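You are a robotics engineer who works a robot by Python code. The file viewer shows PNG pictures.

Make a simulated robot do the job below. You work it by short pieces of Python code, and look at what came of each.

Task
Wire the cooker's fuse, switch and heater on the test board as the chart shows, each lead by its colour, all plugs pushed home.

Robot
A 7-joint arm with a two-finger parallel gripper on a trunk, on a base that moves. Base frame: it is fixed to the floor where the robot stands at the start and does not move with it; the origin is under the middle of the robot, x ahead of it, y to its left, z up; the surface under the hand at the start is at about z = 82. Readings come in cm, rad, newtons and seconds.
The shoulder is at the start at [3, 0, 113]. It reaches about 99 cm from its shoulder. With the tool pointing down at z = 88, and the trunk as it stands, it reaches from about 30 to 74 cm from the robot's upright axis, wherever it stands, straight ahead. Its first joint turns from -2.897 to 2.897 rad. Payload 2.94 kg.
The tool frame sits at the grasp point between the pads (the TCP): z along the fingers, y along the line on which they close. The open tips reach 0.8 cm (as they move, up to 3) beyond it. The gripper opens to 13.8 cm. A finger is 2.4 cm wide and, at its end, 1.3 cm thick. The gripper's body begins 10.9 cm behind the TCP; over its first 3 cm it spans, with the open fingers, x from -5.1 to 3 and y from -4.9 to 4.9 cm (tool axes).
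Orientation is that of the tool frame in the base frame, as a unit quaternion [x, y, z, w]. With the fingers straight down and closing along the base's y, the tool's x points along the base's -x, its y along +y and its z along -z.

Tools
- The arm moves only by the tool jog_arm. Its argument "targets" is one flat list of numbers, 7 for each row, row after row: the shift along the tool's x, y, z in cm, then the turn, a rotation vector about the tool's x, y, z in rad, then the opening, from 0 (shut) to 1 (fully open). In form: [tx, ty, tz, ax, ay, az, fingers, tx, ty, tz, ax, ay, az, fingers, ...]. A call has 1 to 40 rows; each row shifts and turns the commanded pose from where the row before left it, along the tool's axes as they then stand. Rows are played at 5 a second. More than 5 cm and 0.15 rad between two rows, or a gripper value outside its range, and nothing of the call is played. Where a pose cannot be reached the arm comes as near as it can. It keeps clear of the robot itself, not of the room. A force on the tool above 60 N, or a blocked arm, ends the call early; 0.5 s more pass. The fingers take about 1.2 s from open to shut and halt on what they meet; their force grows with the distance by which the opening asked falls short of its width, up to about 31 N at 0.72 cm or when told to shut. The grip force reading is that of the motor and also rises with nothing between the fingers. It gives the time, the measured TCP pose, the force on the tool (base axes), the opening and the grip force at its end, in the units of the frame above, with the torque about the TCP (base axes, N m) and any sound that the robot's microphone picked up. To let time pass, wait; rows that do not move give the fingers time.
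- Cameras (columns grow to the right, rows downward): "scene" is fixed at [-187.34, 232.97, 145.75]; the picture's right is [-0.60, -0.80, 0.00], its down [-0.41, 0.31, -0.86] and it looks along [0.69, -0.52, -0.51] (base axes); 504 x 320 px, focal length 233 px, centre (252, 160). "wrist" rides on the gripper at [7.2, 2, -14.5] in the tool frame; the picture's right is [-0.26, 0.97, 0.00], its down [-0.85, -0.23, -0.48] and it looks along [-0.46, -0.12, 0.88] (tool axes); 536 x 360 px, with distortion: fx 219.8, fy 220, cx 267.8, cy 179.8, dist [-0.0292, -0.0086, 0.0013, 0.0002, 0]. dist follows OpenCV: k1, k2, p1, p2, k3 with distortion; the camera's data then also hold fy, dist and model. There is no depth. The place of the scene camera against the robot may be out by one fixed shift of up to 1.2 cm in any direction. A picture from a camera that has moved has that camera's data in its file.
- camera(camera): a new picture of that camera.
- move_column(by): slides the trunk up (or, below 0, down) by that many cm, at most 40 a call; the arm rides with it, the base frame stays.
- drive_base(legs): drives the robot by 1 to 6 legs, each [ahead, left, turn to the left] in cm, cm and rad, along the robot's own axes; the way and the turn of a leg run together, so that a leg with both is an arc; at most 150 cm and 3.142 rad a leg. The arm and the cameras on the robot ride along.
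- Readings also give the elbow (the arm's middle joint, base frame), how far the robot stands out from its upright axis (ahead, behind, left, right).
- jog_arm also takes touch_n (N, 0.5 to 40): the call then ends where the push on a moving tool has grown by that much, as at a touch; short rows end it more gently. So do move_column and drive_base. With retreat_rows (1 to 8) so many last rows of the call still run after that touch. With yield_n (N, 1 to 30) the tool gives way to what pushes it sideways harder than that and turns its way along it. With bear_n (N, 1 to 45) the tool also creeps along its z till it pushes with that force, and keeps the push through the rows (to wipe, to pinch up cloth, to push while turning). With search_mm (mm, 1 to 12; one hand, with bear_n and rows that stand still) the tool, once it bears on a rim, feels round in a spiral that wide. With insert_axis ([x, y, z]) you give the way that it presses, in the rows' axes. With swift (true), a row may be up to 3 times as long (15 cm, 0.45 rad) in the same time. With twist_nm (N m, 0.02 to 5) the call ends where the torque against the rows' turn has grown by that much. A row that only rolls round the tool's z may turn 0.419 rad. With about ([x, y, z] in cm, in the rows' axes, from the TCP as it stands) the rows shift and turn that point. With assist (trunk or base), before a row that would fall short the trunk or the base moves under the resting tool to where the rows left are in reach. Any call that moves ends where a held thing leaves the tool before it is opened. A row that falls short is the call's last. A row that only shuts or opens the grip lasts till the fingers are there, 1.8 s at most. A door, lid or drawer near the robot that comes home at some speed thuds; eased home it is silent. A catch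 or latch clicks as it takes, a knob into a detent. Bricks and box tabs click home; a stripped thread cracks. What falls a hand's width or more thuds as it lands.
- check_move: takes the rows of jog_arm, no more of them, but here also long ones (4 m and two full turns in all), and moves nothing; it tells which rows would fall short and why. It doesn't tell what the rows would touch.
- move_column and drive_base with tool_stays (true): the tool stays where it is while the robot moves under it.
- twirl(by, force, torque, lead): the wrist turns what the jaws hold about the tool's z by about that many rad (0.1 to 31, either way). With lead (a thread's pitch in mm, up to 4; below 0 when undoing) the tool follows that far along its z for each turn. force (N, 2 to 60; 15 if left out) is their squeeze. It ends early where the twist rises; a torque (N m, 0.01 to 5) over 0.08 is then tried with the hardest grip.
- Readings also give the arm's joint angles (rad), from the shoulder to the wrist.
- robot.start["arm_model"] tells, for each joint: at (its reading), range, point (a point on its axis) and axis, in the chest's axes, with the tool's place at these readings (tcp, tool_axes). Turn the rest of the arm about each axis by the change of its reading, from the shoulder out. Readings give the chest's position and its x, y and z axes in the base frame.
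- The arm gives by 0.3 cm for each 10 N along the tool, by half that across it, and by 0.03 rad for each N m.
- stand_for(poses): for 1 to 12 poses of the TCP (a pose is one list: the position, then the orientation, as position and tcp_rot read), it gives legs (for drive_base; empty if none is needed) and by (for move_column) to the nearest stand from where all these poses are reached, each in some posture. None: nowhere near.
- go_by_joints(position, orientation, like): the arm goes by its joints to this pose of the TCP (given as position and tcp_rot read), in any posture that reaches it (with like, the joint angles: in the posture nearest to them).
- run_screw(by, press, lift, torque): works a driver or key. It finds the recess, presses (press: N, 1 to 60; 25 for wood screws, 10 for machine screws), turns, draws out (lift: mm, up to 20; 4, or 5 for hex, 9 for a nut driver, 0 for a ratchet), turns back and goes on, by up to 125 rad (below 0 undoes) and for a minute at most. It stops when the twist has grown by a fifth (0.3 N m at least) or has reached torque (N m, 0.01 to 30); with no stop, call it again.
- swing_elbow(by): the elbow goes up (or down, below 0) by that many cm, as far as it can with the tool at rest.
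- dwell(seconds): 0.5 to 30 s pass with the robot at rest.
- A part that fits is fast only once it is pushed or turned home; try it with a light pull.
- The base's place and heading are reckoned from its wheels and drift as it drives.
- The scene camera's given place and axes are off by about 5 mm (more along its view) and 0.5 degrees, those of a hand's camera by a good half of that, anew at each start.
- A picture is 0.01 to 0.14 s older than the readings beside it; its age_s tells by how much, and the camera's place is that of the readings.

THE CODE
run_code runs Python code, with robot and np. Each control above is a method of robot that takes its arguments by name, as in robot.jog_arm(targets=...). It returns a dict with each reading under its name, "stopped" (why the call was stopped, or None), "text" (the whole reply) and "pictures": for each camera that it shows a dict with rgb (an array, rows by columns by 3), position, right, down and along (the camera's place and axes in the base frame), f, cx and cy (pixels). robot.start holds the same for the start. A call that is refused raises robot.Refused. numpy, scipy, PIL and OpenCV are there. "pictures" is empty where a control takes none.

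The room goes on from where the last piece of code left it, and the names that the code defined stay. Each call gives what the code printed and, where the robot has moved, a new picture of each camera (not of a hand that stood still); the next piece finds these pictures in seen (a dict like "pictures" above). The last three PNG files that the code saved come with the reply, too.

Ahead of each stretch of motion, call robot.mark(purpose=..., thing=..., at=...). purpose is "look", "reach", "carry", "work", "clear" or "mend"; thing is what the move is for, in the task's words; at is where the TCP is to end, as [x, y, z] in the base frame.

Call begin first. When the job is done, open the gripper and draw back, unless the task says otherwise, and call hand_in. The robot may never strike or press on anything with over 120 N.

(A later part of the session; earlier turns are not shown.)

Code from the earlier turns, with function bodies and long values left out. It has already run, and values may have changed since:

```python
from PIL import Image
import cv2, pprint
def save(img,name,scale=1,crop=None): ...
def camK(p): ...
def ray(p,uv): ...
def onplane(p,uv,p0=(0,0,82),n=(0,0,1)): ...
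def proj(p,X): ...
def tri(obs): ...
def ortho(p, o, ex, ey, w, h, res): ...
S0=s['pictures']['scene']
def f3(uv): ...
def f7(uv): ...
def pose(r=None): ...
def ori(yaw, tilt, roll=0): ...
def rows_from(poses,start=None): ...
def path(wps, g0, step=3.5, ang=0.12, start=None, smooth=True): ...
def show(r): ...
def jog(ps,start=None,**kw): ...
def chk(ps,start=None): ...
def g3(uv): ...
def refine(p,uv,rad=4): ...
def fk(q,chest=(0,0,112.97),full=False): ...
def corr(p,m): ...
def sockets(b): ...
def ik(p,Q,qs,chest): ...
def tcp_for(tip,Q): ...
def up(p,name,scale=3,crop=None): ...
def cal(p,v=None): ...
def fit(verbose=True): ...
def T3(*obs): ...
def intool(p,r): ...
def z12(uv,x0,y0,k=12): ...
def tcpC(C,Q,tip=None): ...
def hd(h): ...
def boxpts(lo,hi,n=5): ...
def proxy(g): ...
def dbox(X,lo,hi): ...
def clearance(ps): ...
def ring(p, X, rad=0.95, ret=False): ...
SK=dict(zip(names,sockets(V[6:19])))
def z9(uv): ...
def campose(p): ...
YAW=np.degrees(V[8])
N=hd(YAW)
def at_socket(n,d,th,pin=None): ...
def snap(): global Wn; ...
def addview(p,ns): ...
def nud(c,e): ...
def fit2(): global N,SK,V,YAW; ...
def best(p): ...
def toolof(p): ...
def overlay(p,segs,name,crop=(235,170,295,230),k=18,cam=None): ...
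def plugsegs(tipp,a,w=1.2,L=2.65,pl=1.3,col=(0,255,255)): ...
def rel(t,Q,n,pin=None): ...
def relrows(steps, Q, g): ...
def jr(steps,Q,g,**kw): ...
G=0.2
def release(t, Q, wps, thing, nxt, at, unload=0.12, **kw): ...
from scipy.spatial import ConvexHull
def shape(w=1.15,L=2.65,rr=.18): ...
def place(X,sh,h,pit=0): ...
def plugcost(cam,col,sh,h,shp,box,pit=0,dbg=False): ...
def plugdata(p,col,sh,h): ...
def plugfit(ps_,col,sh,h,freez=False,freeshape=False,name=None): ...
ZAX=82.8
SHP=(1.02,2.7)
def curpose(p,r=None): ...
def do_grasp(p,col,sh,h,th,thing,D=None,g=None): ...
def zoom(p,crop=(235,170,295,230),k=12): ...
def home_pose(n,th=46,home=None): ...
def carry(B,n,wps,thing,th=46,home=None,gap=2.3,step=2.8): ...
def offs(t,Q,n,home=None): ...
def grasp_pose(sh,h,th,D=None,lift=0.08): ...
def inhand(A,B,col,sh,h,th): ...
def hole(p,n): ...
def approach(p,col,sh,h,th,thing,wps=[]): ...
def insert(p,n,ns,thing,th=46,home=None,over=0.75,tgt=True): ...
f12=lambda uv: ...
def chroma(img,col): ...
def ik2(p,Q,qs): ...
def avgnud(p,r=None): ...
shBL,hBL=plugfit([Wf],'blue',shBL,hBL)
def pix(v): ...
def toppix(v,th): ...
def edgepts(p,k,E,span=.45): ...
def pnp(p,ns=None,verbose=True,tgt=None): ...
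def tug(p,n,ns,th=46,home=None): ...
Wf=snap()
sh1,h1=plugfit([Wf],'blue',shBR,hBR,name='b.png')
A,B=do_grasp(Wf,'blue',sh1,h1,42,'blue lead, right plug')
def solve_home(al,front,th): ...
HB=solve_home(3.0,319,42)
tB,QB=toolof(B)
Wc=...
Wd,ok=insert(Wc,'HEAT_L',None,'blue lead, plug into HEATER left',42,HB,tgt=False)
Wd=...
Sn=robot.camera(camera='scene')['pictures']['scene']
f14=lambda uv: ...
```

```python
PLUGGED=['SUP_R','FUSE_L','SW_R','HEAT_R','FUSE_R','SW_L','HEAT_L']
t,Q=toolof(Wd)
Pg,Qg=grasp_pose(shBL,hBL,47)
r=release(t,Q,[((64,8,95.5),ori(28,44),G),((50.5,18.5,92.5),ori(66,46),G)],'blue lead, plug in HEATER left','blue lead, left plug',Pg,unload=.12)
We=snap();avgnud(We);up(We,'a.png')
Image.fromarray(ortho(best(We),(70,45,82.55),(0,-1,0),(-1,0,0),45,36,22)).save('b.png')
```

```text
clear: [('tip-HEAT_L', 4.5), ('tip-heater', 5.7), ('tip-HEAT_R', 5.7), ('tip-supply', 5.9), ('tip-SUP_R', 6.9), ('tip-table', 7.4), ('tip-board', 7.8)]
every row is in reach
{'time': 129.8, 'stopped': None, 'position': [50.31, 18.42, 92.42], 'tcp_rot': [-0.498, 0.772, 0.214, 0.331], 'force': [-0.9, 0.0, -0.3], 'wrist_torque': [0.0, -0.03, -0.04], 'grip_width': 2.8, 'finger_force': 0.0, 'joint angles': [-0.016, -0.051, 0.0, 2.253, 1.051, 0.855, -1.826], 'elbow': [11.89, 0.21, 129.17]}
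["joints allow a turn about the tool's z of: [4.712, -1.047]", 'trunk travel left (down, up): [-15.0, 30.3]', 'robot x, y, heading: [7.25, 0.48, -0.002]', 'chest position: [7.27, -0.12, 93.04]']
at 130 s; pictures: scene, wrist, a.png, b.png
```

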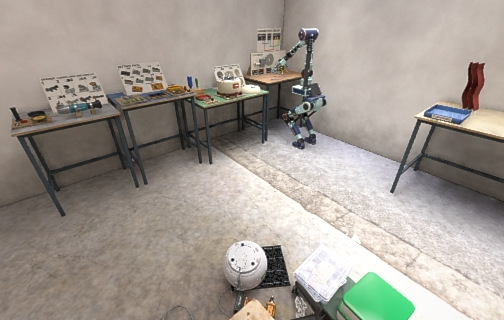

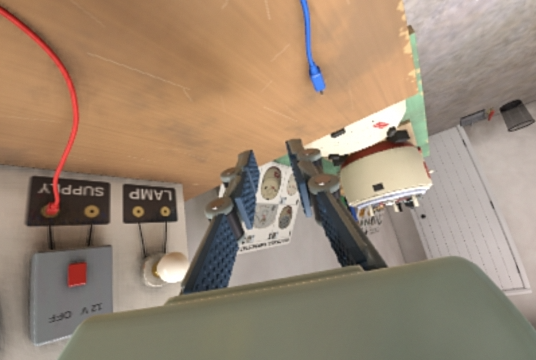

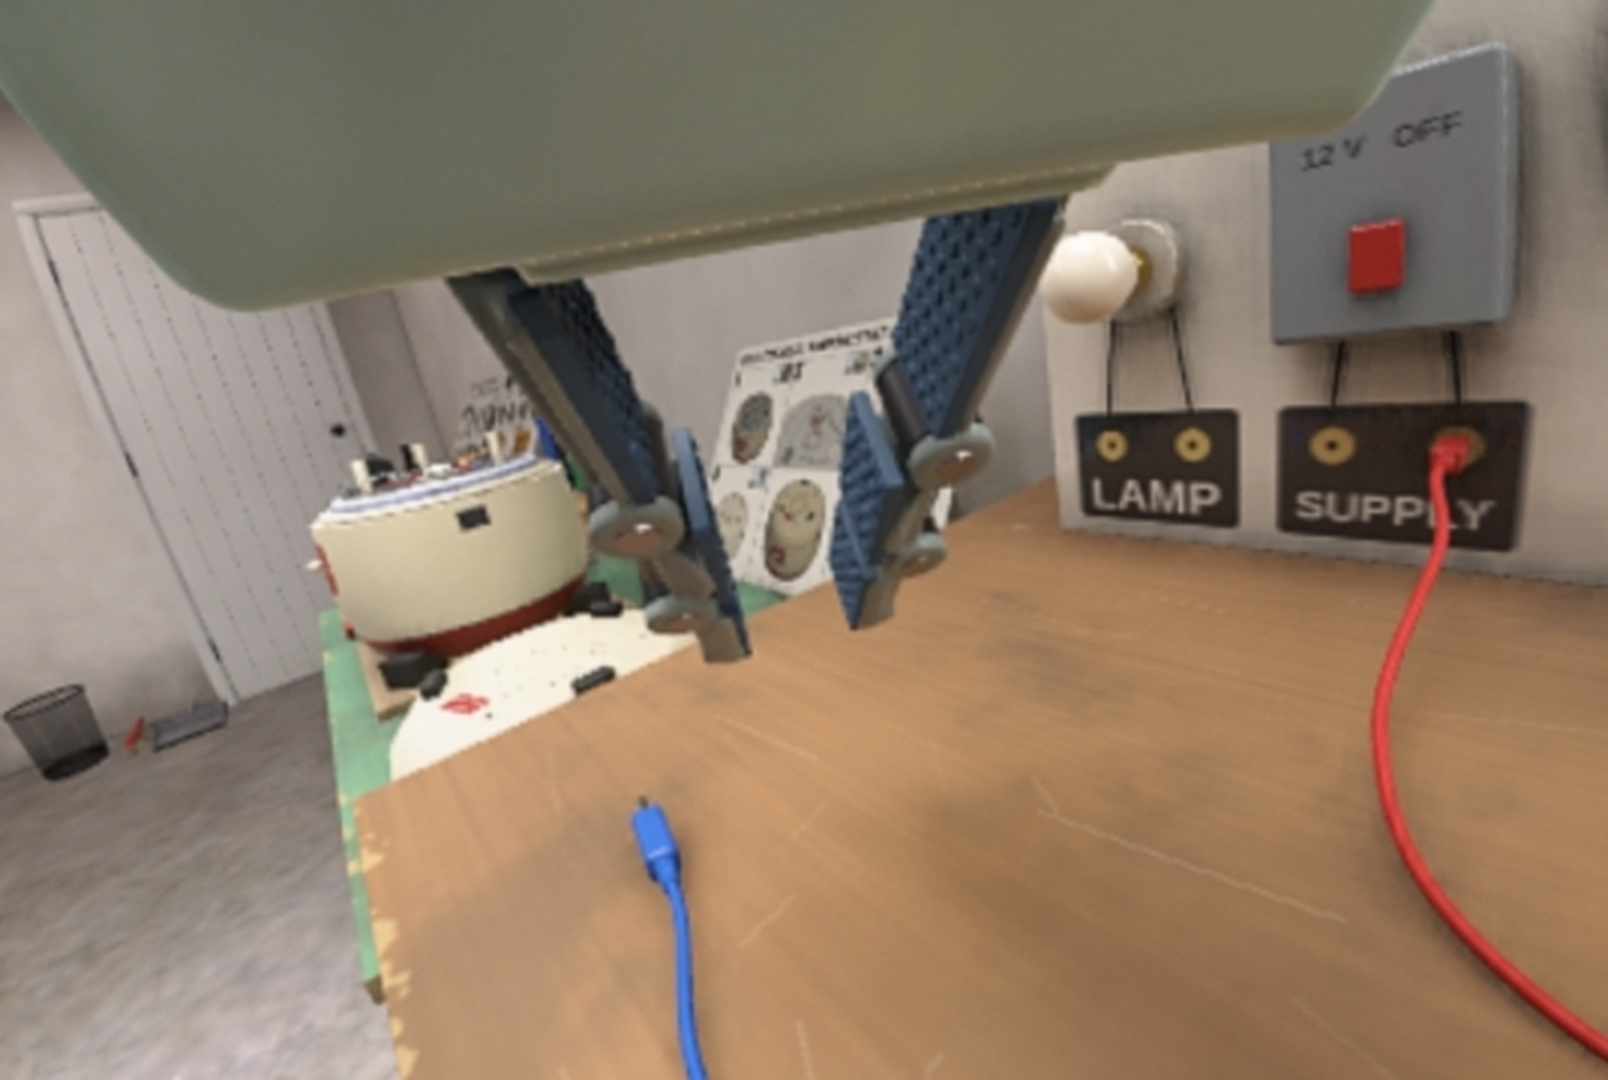

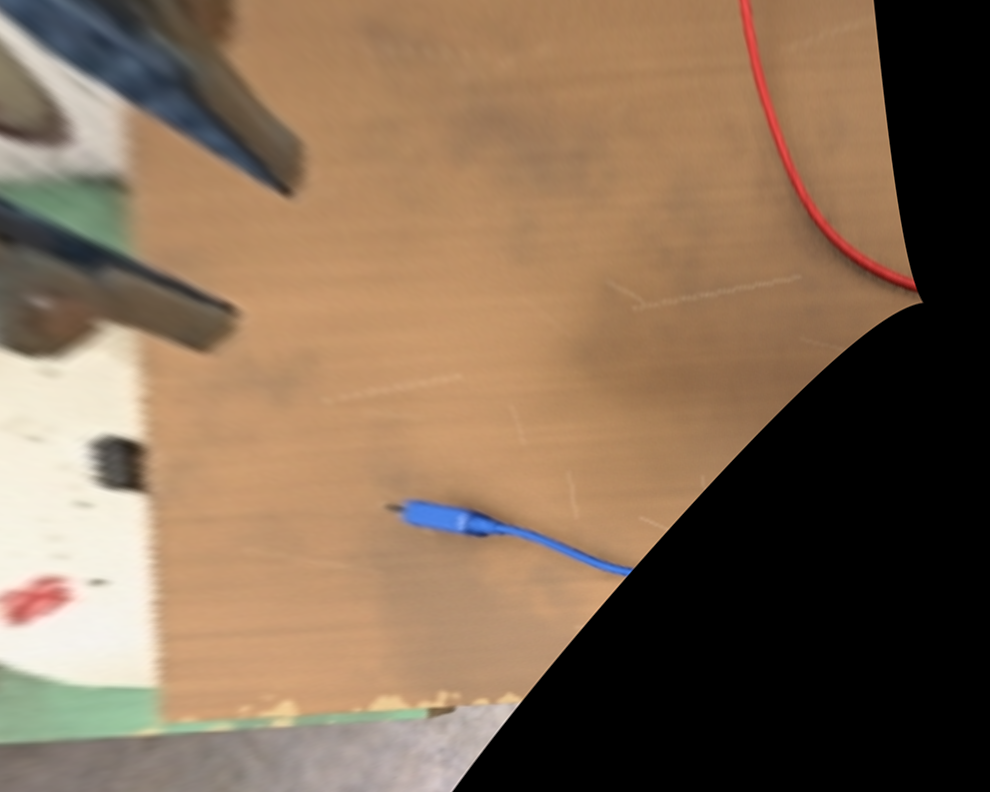

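```python
pnp(We)
a,b=onplane(best(We),[g3((647,812)),g3((670,885))],(0,0,ZAX))
sh1,h1=plugfit([We],'blue',a,np.degrees(np.arctan2(*(a-b)[1::-1])))
print('rocker corners',[tri([(best(We),g3(u)),(best(Wc),g3(v))])[0] for u,v in[((1351,228),(90,375)),((1398,220),(175,355)),((1398,285),(225,470)),((1350,292),(145,487))]])
print('box BL',tri([(best(We),g3((1277,342))),(best(Wc),g3((75,583)))]),'BR',tri([(best(We),g3((1503,318))),(best(Wc),g3((400,512)))]))
Wf=approach(We,'blue',sh1,h1,47,'blue lead, left plug');avgnud(Wf)
sh2,h2=plugfit([Wf],'blue',sh1,h1,name='b.png')
if np.linalg.norm(sh2-sh1)<.6:
    sh2=(2*sh2+sh1)/3;h2=(h1+h2)/2
    A,B=do_grasp(Wf,'blue',sh2,h2,47,'blue lead, left plug',D=2.25)
    avgnud(A);avgnud(B)
    HB=inhand(A,B,'blue',sh2,h2,47)
    Image.fromarray(np.hstack([zoom(A),zoom(B)])).save('a.png')
```

```text
nudge [ 0.059 -0.003 -0.051] [-0.016  0.402  0.263] n 156 rms 0.018
blue shoulder [46.554 25.742 82.8  ] heading 80.5 shape [1.02 2.7 ] cost 5.0
rocker corners [array([76.909, 14.968, 98.102]), array([77.534, 13.552, 98.119]), array([77.286, 13.436, 95.627]), array([76.92 , 14.974, 95.64 ])]
box BL (array([77.128, 17.795, 93.868]), [0.001, 0.001]) BR (array([77.082, 10.071, 93.988]), [0.08, 0.08])
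clear: [('tip-table', 2.8), ('link-table', 7.7), ('cam-table', 8.0), ('body-table', 10.8), ('wrist-table', 15.4), ('tip-bulb', 21.2), ('link-bulb', 22.0)]
every row is in reach
{'time': 130.8, 'stopped': None, 'position': [45.96, 22.5, 87.97], 'tcp_rot': [-0.59, 0.702, 0.258, 0.304], 'force': [0.3, 0.4, -1.1], 'wrist_torque': [0.0, 0.0, 0.0], 'grip_width': 2.8, 'finger_force': 0.0, 'joint angles': [-0.054, 0.052, 0.037, 2.299, 1.105, 0.909, -2.082], 'elbow': [15.49, 0.28, 128.89]}
["joints allow a turn about the tool's z of: [5.061, -0.873]", 'trunk travel left (down, up): [-15.0, 30.3]', 'robot x, y, heading: [7.25, 0.48, -0.002]', 'chest position: [7.26, -0.13, 93.04]']
blue shoulder [46.56  25.678 82.8  ] heading 80.0 shape [1.02 2.7 ] cost 4.6
{'time': 132.7, 'stopped': None, 'position': [46.31, 22.46, 85.03], 'tcp_rot': [-0.59, 0.702, 0.259, 0.302], 'force': [0.5, -0.3, -0.2], 'wrist_torque': [-0.03, 0.02, -0.02], 'grip_width': 2.8, 'finger_force': 0.2, 'joint angles': [-0.049, 0.126, 0.04, 2.321, 1.171, 0.869, -2.192], 'elbow': [18.38, 0.52, 128.11]}
["joints allow a turn about the tool's z of: [5.236, -0.698]", 'trunk travel left (down, up): [-15.0, 30.3]', 'robot x, y, heading: [7.25, 0.48, -0.002]', 'chest position: [7.27, -0.12, 93.04]']
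at [46.306 22.503 85.002] aim [45.997 22.436 84.96 ]
{'time': 133.5, 'stopped': None, 'position': [46.31, 22.46, 85.06], 'tcp_rot': [-0.59, 0.703, 0.258, 0.303], 'force': [-0.4, -0.1, 0.1], 'wrist_torque': [0.02, 0.0, 0.02], 'grip_width': 1.13, 'finger_force': 30.9, 'joint angles': [-0.049, 0.126, 0.04, 2.321, 1.171, 0.869, -2.192], 'elbow': [18.09, 0.63, 128.12]}
['mean force: [0.06, 0.0, 0.43]', "joints allow a turn about the tool's z of: [5.236, -0.698]", 'trunk travel left (down, up): [-15.0, 30.3]', 'robot x, y, heading: [7.25, 0.48, -0.002]', 'chest position: [7.27, -0.12, 93.04]']
at [46.301 22.517 85.02 ]
blue shoulder [46.617 25.787 82.8  ] heading 79.7 shape [1.02 2.7 ] cost 9.2
in hand (along,side,up): from picture [ 3.31   0.255 -2.231] from poses [ 3.224  0.302 -2.245]
home [ 3.347 -0.035 -2.298]
at 134 s; pictures: scene, wrist, b.png, c.png, a.png
```

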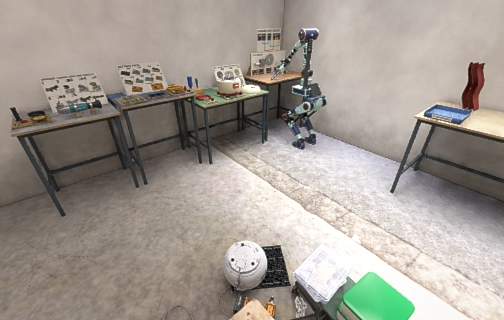

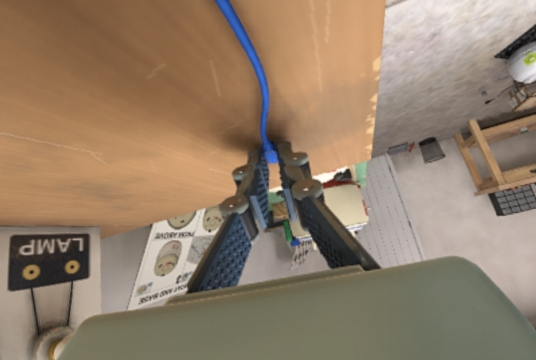

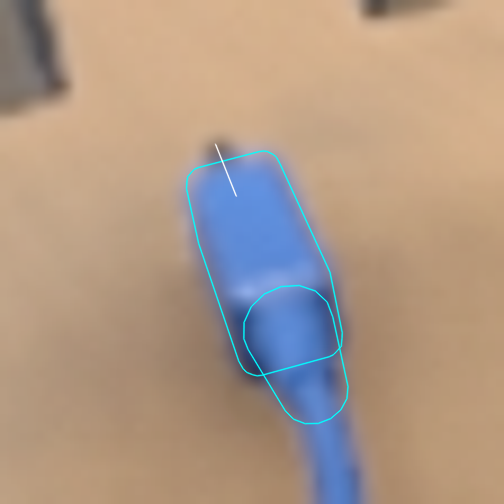

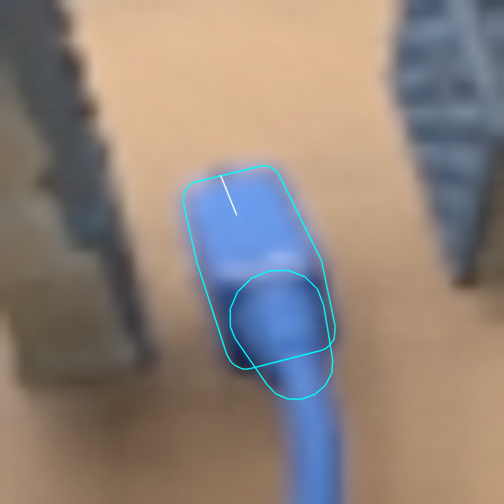

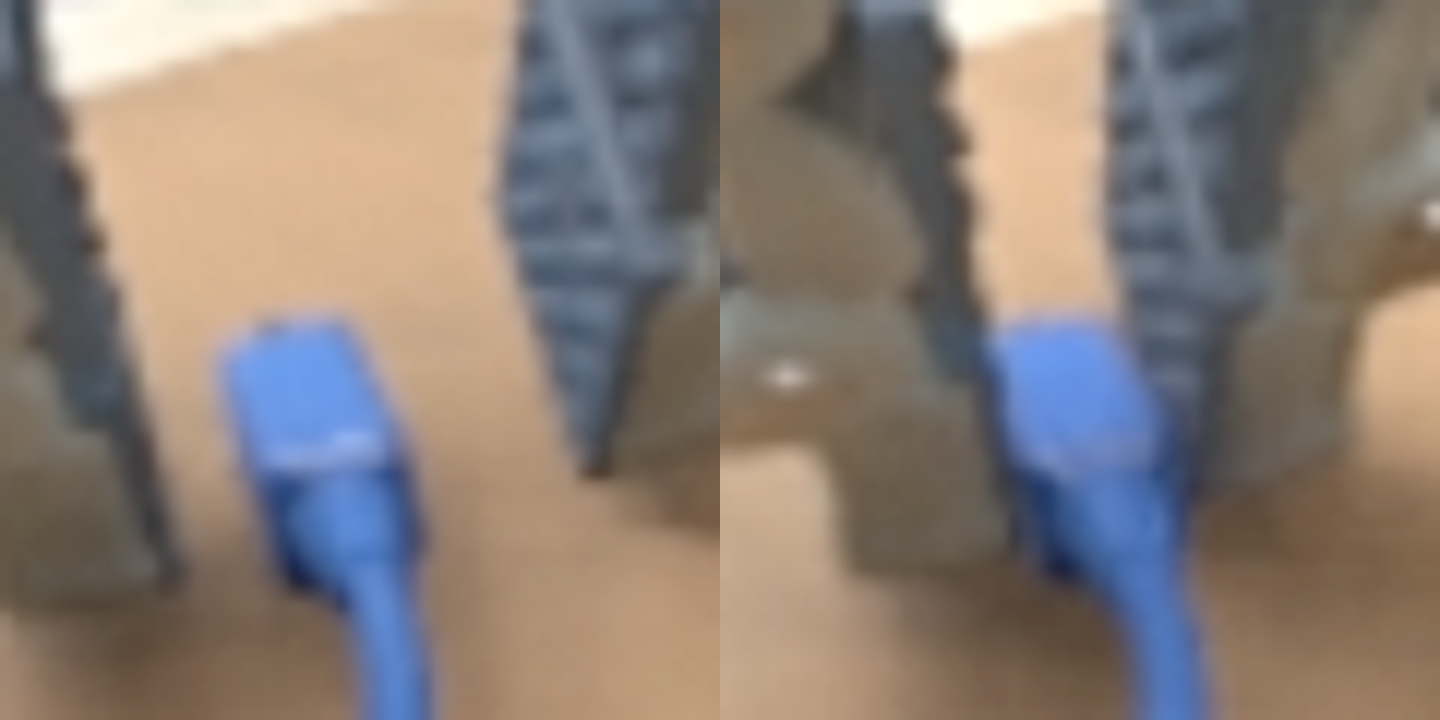

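```python
HB=solve_home(3.35,321,47)
tB,QB=toolof(B)
Wc=carry(B,'SUP_L',[(tB+[1.2,0,3.8],ori(74,47),0),((57,20,91.5),ori(35,47),0),((67,16.8,91.3),ori(9,47),0)],'blue lead, plug to SUPPLY left',th=47,home=HB,step=3.2)
up(Wc,'a.png')
Image.fromarray(np.hstack([zoom(B),zoom(Wc)])).save('b.png')
```

```text
home 3.35 -2.3026927709732594 (array([315.031, 321.   ]), array([376.404, 444.276]))
clear: [('tip-supply', 2.2), ('tip-SUP_R', 2.4), ('link-bulb', 2.9), ('tip-board', 3.0), ('body-bulb', 3.3), ('link-supply', 4.0), ('tip-table', 4.8)]
clear: [('tip-supply', 0.6), ('tip-board', 0.7), ('link-supply', 1.7), ('tip-SUP_R', 1.9), ('body-bulb', 2.6), ('link-bulb', 2.7), ('body-supply', 3.9)]
every row is in reach
{'time': 137.5, 'stopped': None, 'position': [75.67, 16.68, 90.59], 'tcp_rot': [-0.03, 0.916, 0.011, 0.399], 'force': [0.9, 0.3, 0.0], 'wrist_torque': [0.01, -0.01, 0.0], 'grip_width': 1.13, 'finger_force': 31.6, 'joint angles': [-0.826, 0.456, -0.642, 1.752, 0.274, 0.216, 0.038], 'elbow': [24.08, 12.12, 124.2]}
["joints allow a turn about the tool's z of: [3.665, -4.189]", 'trunk travel left (down, up): [-15.0, 30.3]', 'robot x, y, heading: [7.25, 0.48, -0.002]', 'chest position: [7.26, -0.04, 93.05]']
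at 138 s; pictures: scene, wrist, a.png, b.png
```

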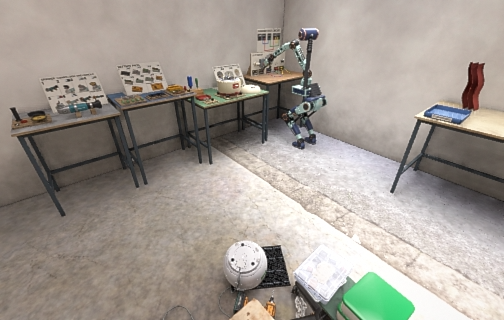

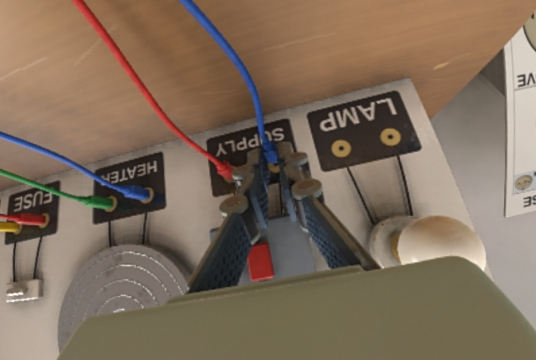

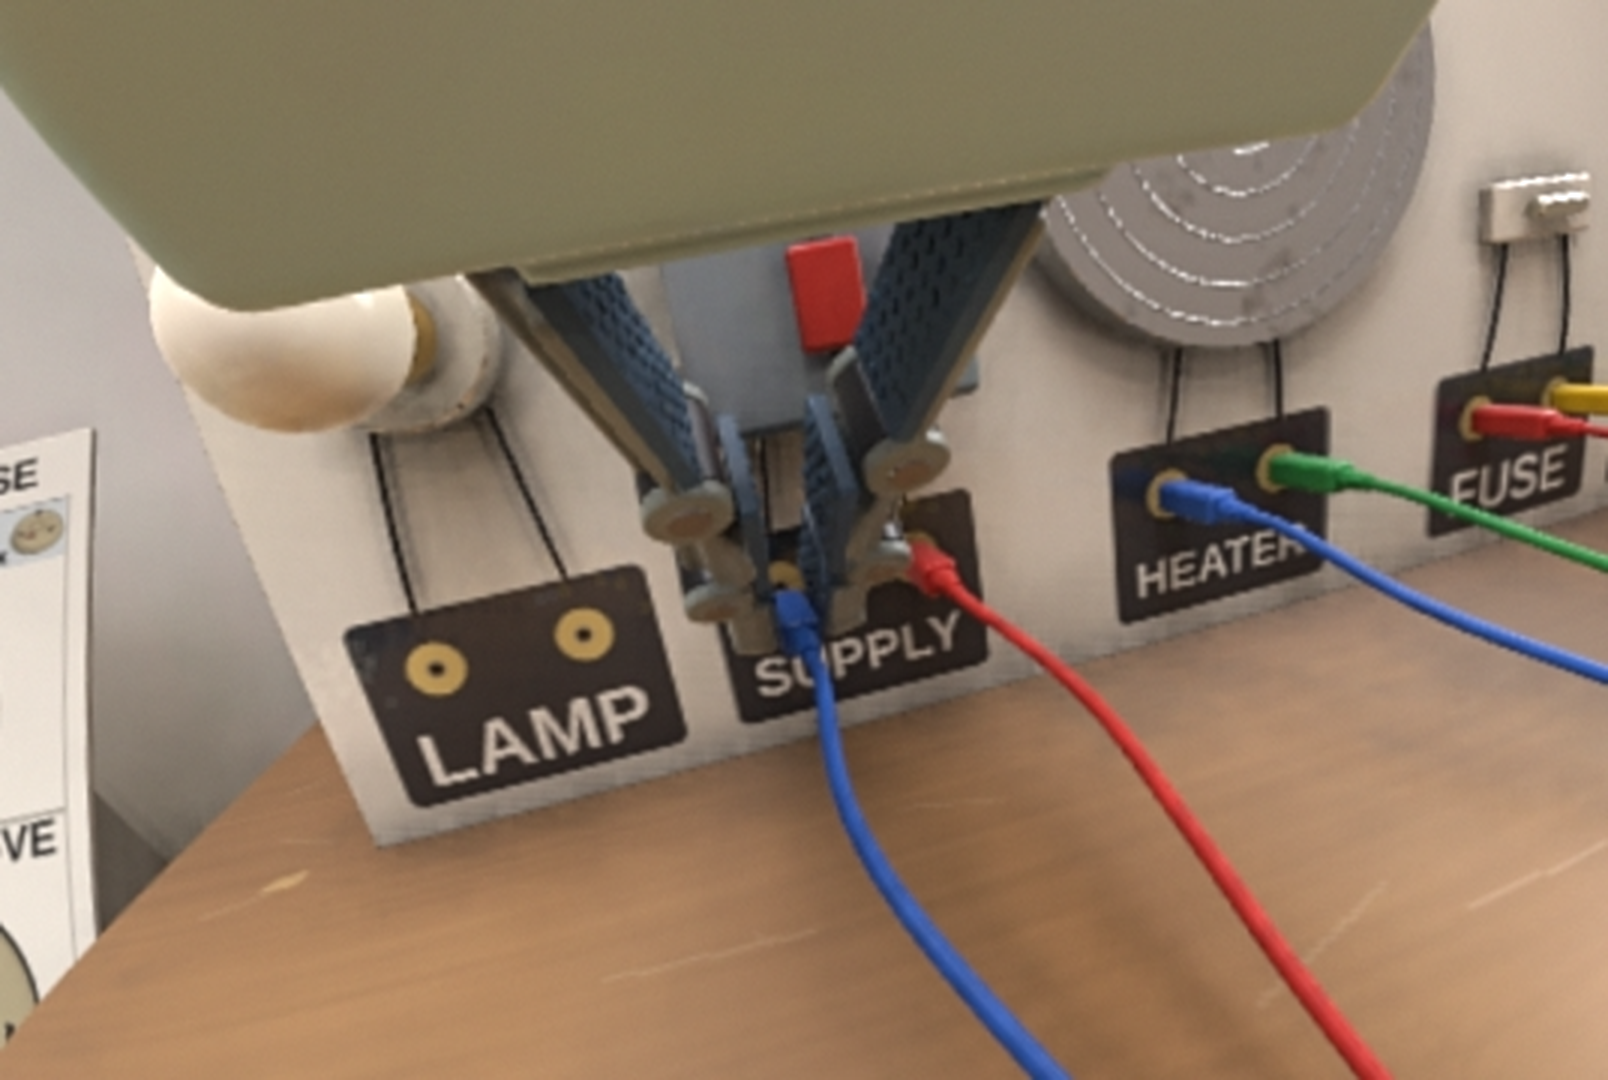

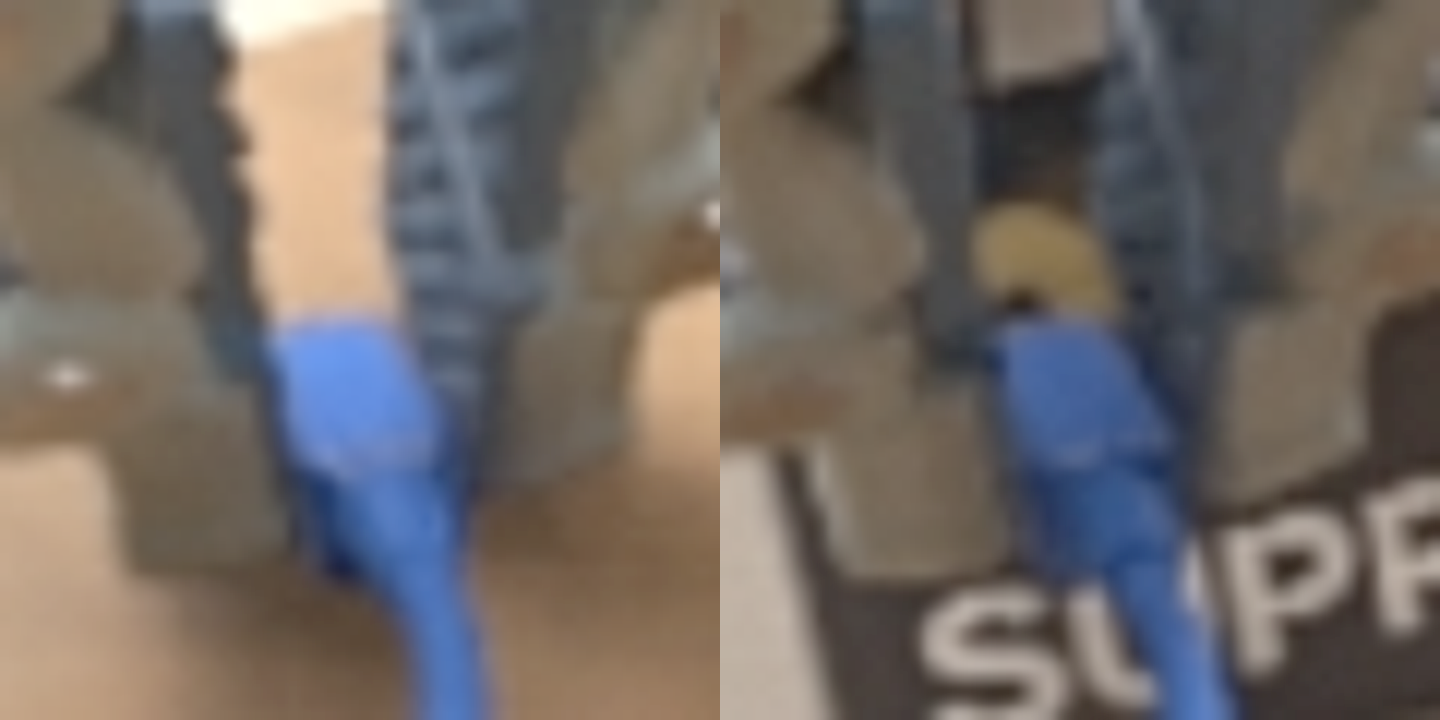

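```python
Wd,ok=insert(Wc,'SUP_L',None,'blue lead, plug into SUPPLY left',47,HB,tgt=False,over=.8)
if ok: Wd=tug(Wd,'SUP_L',None,47,HB)
Image.fromarray(np.hstack([zoom(Wc),zoom(Wd)])).save('b.png')
```

```text
nudge [-0.048  0.016  0.183] [-1.275  1.39  -1.742] n 240 rms 0.015
offset [-2.198  0.078  0.162]
{'time': 139.1, 'stopped': None, 'position': [77.0, 16.5, 90.4], 'tcp_rot': [-0.026, 0.916, 0.014, 0.4], 'force': [-3.8, 0.8, -0.6], 'wrist_torque': [-0.02, 0.1, 0.05], 'grip_width': 1.13, 'finger_force': 30.7, 'joint angles': [-0.777, 0.483, -0.606, 1.71, 0.293, 0.222, 0.028], 'elbow': [25.31, 12.1, 123.7]}
["joints allow a turn about the tool's z of: [3.665, -4.189]", 'trunk travel left (down, up): [-15.0, 30.3]', 'robot x, y, heading: [7.25, 0.48, -0.002]', 'chest position: [7.22, -0.03, 93.05]']
nudge [-0.025 -0.147  0.052] [-1.476  0.472 -2.659] n 238 rms 0.016
entered [-0.823 -0.063 -0.027]
{'time': 140.9, 'stopped': None, 'position': [77.93, 16.71, 90.55], 'tcp_rot': [-0.027, 0.918, 0.014, 0.395], 'force': [-17.2, -0.6, 1.9], 'wrist_torque': [0.02, 0.29, -0.01], 'grip_width': 1.13, 'finger_force': 30.6, 'joint angles': [-0.744, 0.51, -0.583, 1.658, 0.302, 0.255, 0.019], 'elbow': [26.53, 12.13, 123.21]}
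["joints allow a turn about the tool's z of: [3.665, -4.189]", 'trunk travel left (down, up): [-15.0, 30.3]', 'robot x, y, heading: [7.24, 0.48, -0.002]', 'chest position: [7.12, 0.06, 93.1]', 'heard: snap']
nudge [-0.016  0.034 -0.003] [-1.305  1.073  0.792] n 230 rms 0.012
offset [ 0.138 -0.048 -0.027]
{'time': 142.0, 'stopped': None, 'position': [77.9, 16.61, 90.42], 'tcp_rot': [-0.026, 0.914, 0.015, 0.405], 'force': [6.4, 0.5, -0.2], 'wrist_torque': [0.03, -0.09, 0.05], 'grip_width': 1.13, 'finger_force': 31.0, 'joint angles': [-0.757, 0.499, -0.59, 1.688, 0.297, 0.216, 0.024], 'elbow': [26.16, 12.34, 123.25]}
['mean force: [6.13, 1.14, -1.16]', "joints allow a turn about the tool's z of: [3.665, -4.189]", 'trunk travel left (down, up): [-15.0, 30.3]', 'robot x, y, heading: [7.26, 0.48, -0.002]', 'chest position: [7.32, 0.09, 92.95]']
nudge [-0.074 -0.108 -0.002] [-1.494  1.953 -0.369] n 237 rms 0.015
after pull [ 0.129 -0.047 -0.04 ]
at 142 s; pictures: scene, wrist, b.png
```

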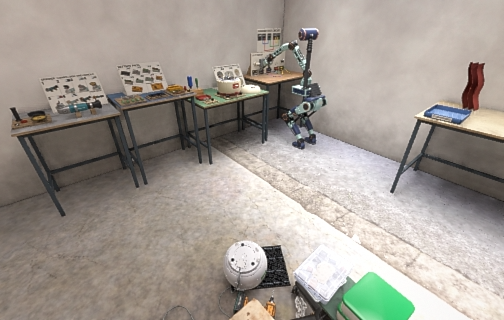

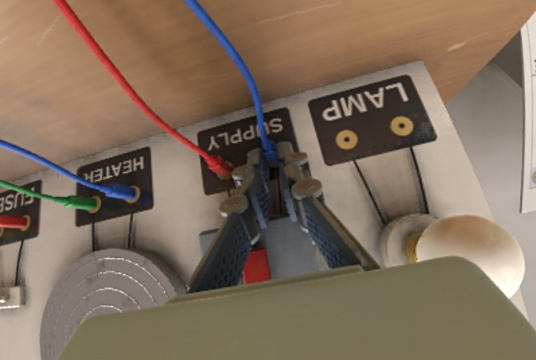

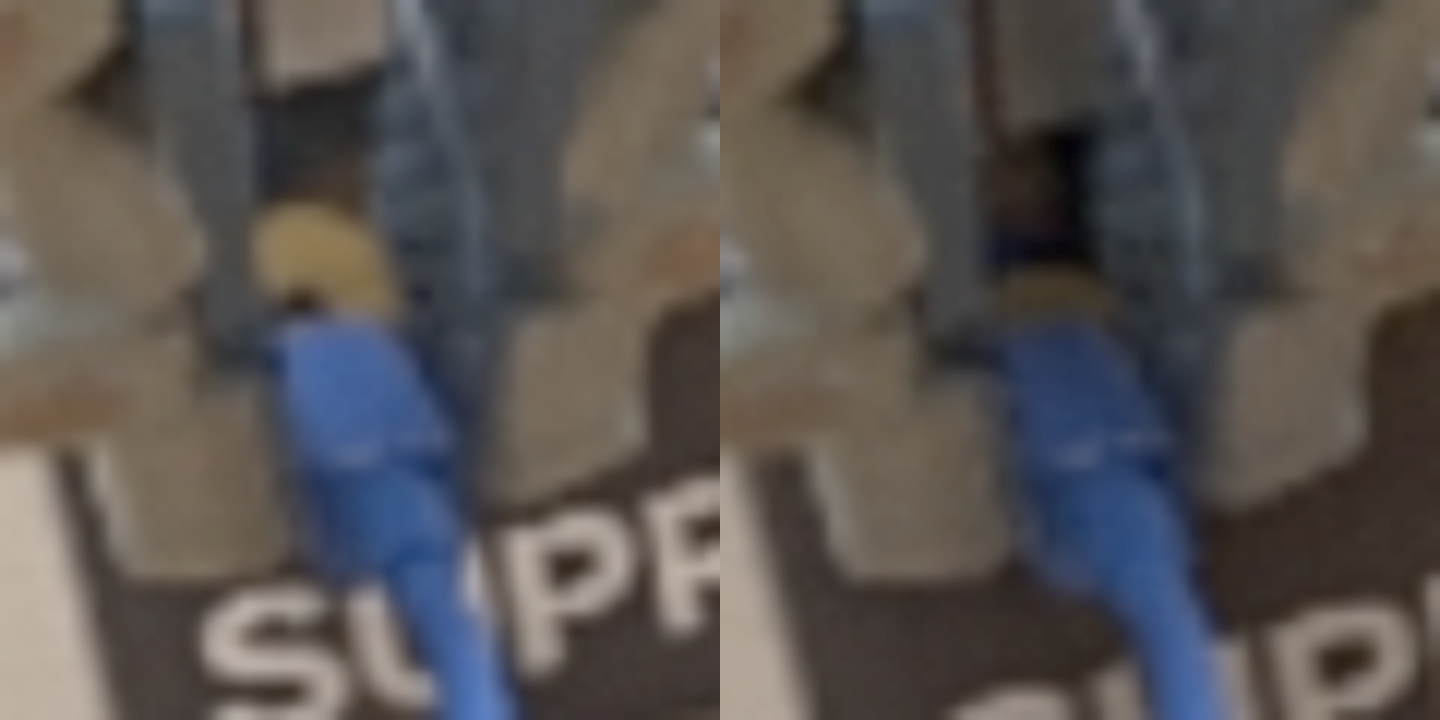

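```python
PLUGGED.append('SUP_L')
t,Q=toolof(Wd);t1=t+.24*N;back=t1-3.2*Q.apply([0,0,1])-.7*N
ps=[(t1,Q,0.17),(t1,Q,G)]+path([(back,Q,G),((69.5,13,97),ori(3,46),.3),((60,1,104),ori(3,44),1)],G,start=(t1,Q))
clearance(ps[3:]);c=chk(ps,(t,Q))
if 'every row' in c['text']:
    robot.mark(purpose='clear',thing='blue lead, plug in SUPPLY left',at=[60,1,104])
    r=jog(ps+[ps[-1]],(t,Q))
    Wz=snap();pnp(Wz);up(Wz,'a.png')
    segs=[]
    for n in PLUGGED:
        X=place(shape(*SHP)[0],SK[n],YAW);i=ConvexHull(proj(best(Wz),X)).vertices;segs.append((X[np.r_[i,i[0]]],(255,255,255)))
    uv=np.array([535,359])-proj(best(Wz),[SK[n] for n in PLUGGED]);x0,y0=(uv.min(0)-25).astype(int);x1,y1=(uv.max(0)+25).astype(int)
    Image.fromarray(np.vstack([overlay(Wz,[],None,(x0,y0,x1,y1),6),overlay(Wz,segs,None,(x0,y0,x1,y1),6)])).save('b.png')
    Sn=robot.camera(camera='scene')['pictures']['scene']
    Image.fromarray(np.hstack([cv2.resize(x['rgb'][10:130,180:340],None,fx=5,fy=5,interpolation=cv2.INTER_CUBIC) for x in(S0,Sn)])).save('c.png')
```

```text
clear: [('tip-supply', 1.1), ('tip-SUP_L', 2.0), ('tip-SUP_R', 2.1), ('link-bulb', 3.6), ('tip-bulb', 4.7), ('tip-board', 4.9), ('tip-heater', 5.6)]
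every row is in reach
{'time': 144.8, 'stopped': None, 'position': [59.84, 1.15, 103.8], 'tcp_rot': [-0.024, 0.928, 0.013, 0.371], 'force': [0.4, 0.5, 0.6], 'wrist_torque': [0.0, 0.0, 0.02], 'grip_width': 13.77, 'finger_force': 0.0, 'joint angles': [-1.218, -0.412, -0.918, 2.026, -0.705, 0.689, 0.557], 'elbow': [8.59, -12.94, 126.69]}
["joints allow a turn about the tool's z of: [2.793, -4.014]", 'trunk travel left (down, up): [-15.0, 30.3]', 'robot x, y, heading: [7.25, 0.48, -0.002]', 'chest position: [7.26, -0.12, 92.92]']
nudge [0.122 0.222 0.156] [-1.558  0.644 -1.472] n 333 rms 0.024
at 145 s; pictures: scene, wrist, a.png, b.png, c.png
```

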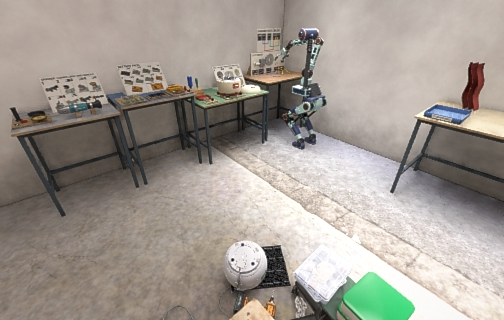

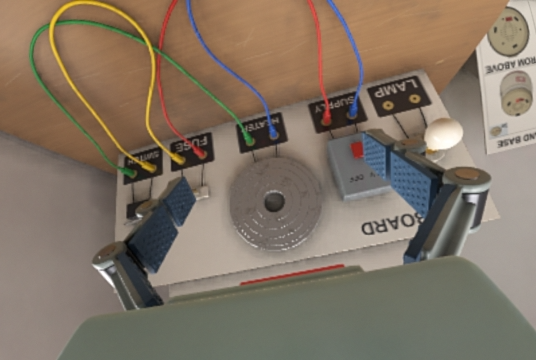

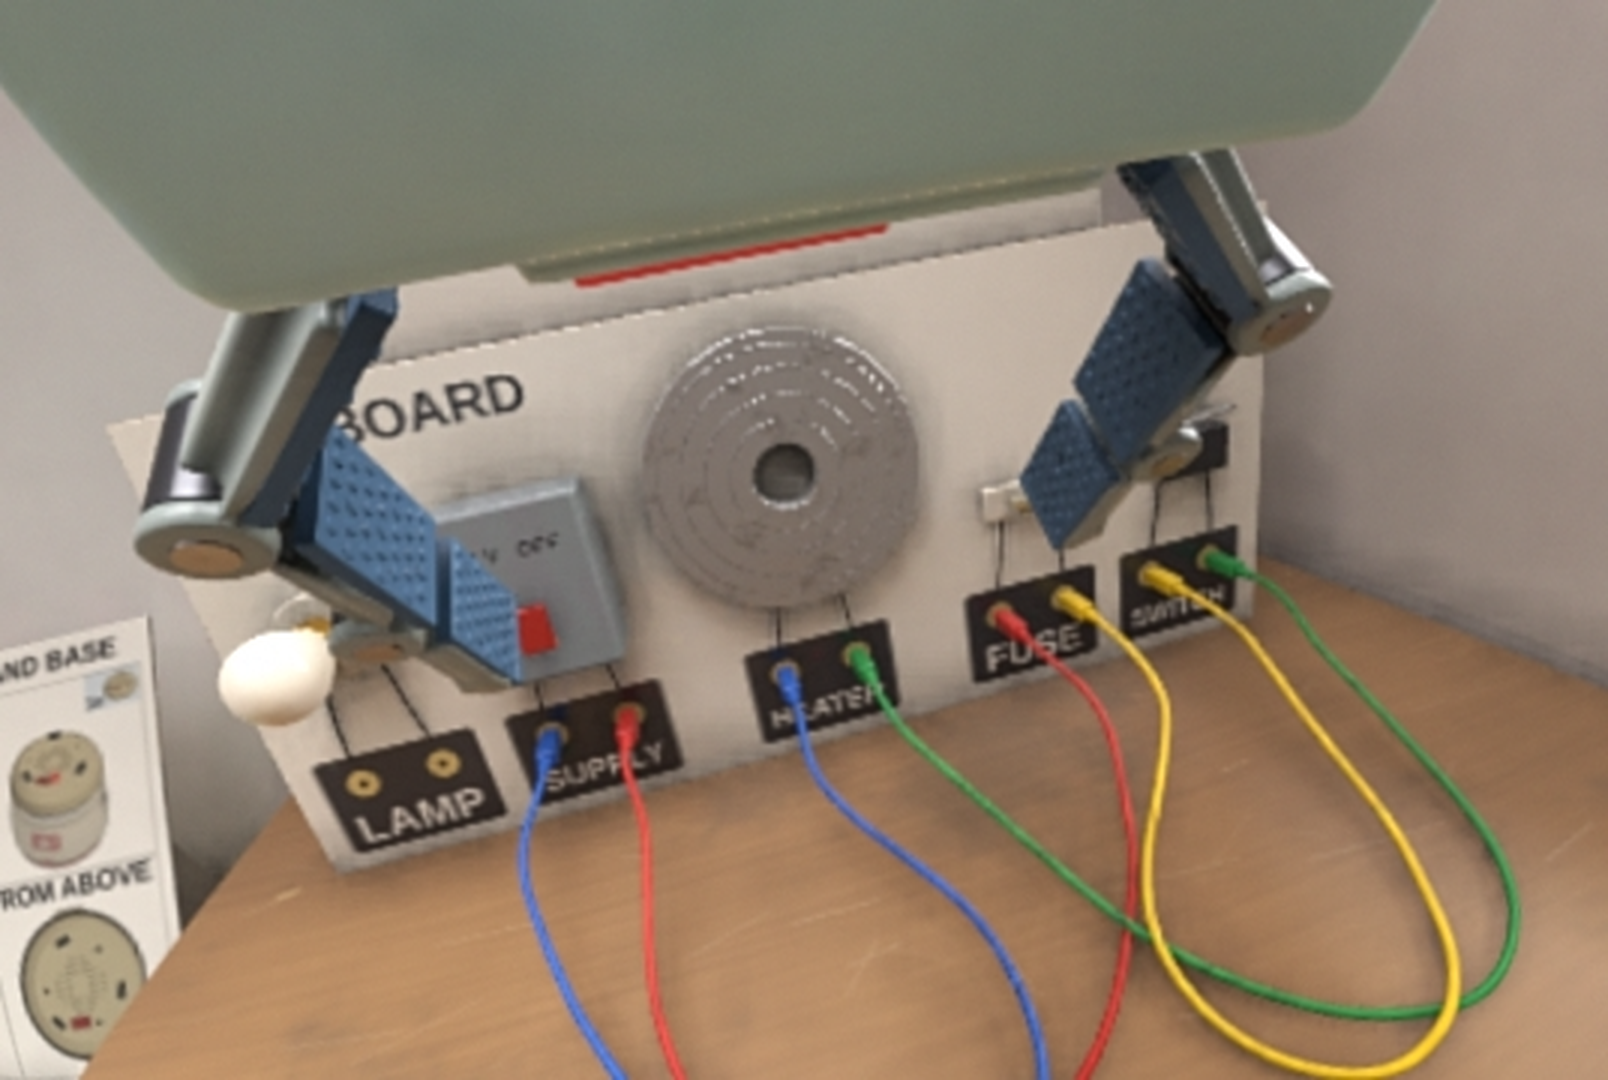

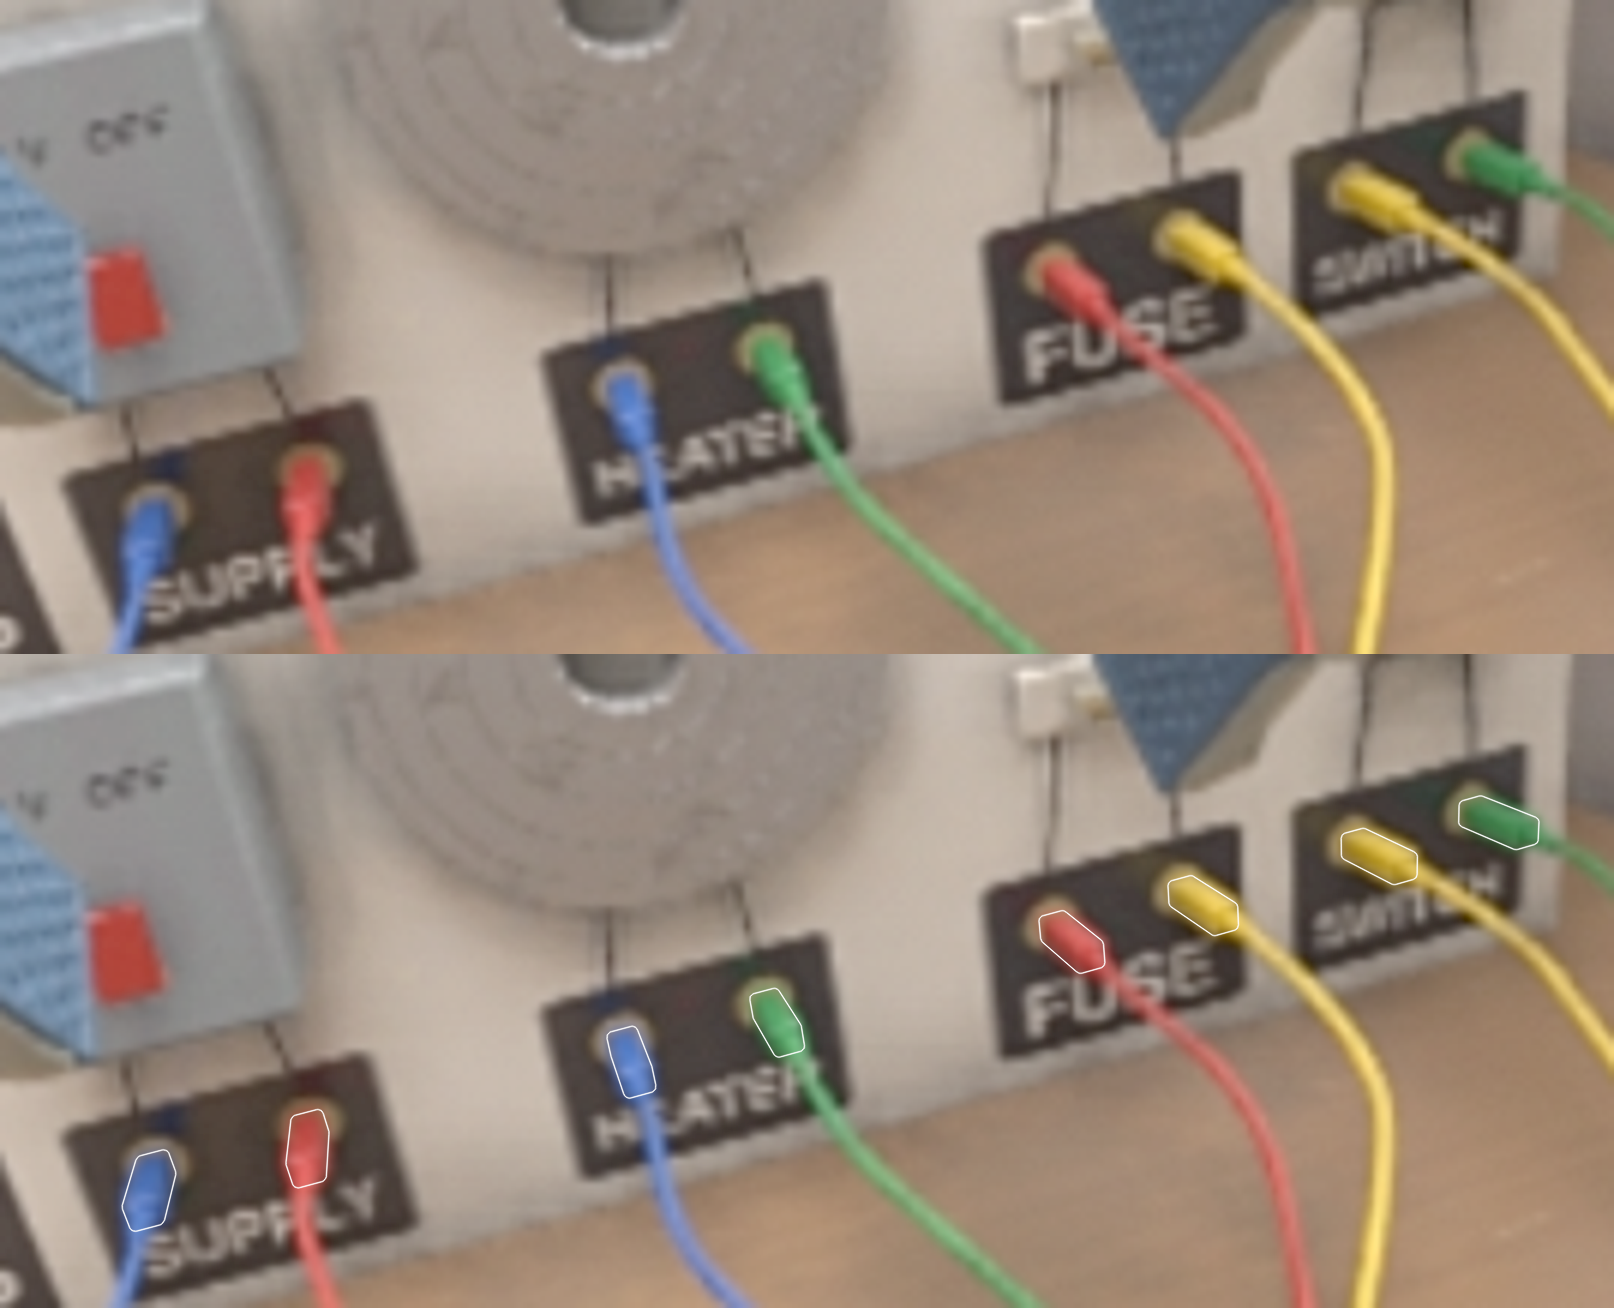

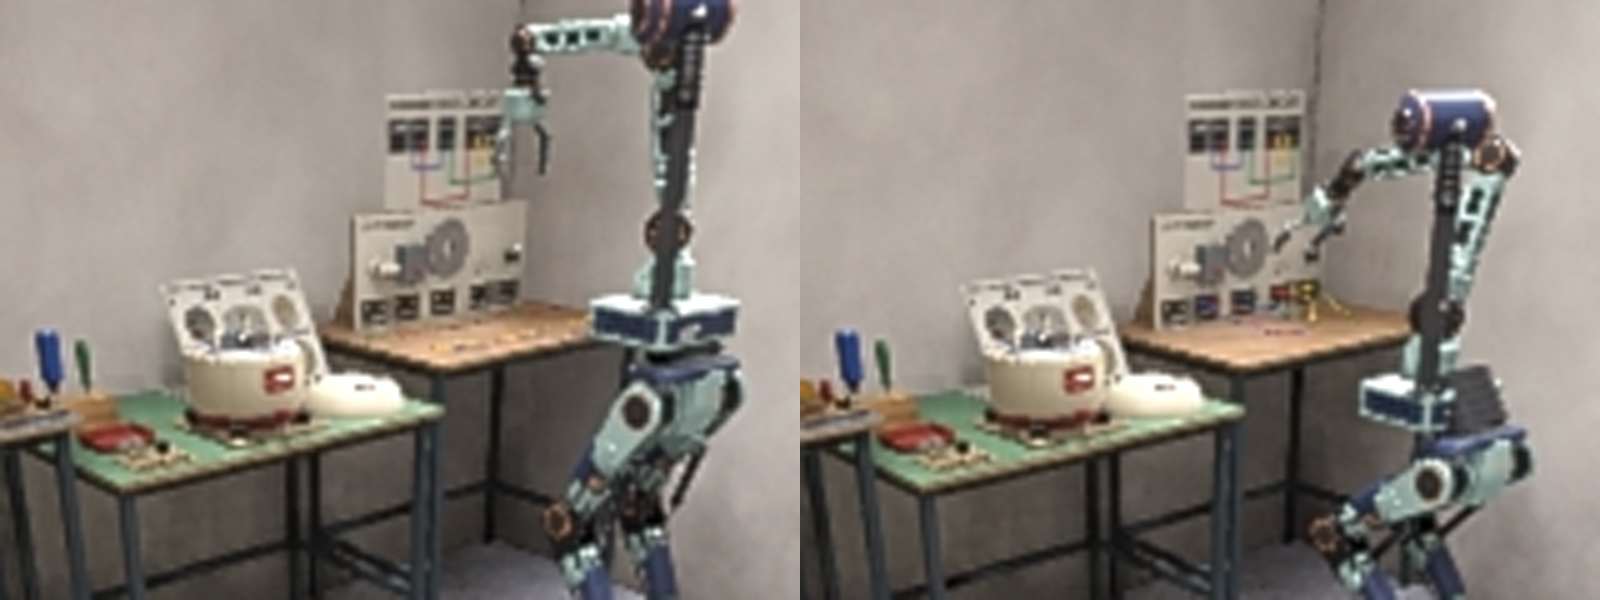

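Request:
hand_in()

```text
Handed in.
```

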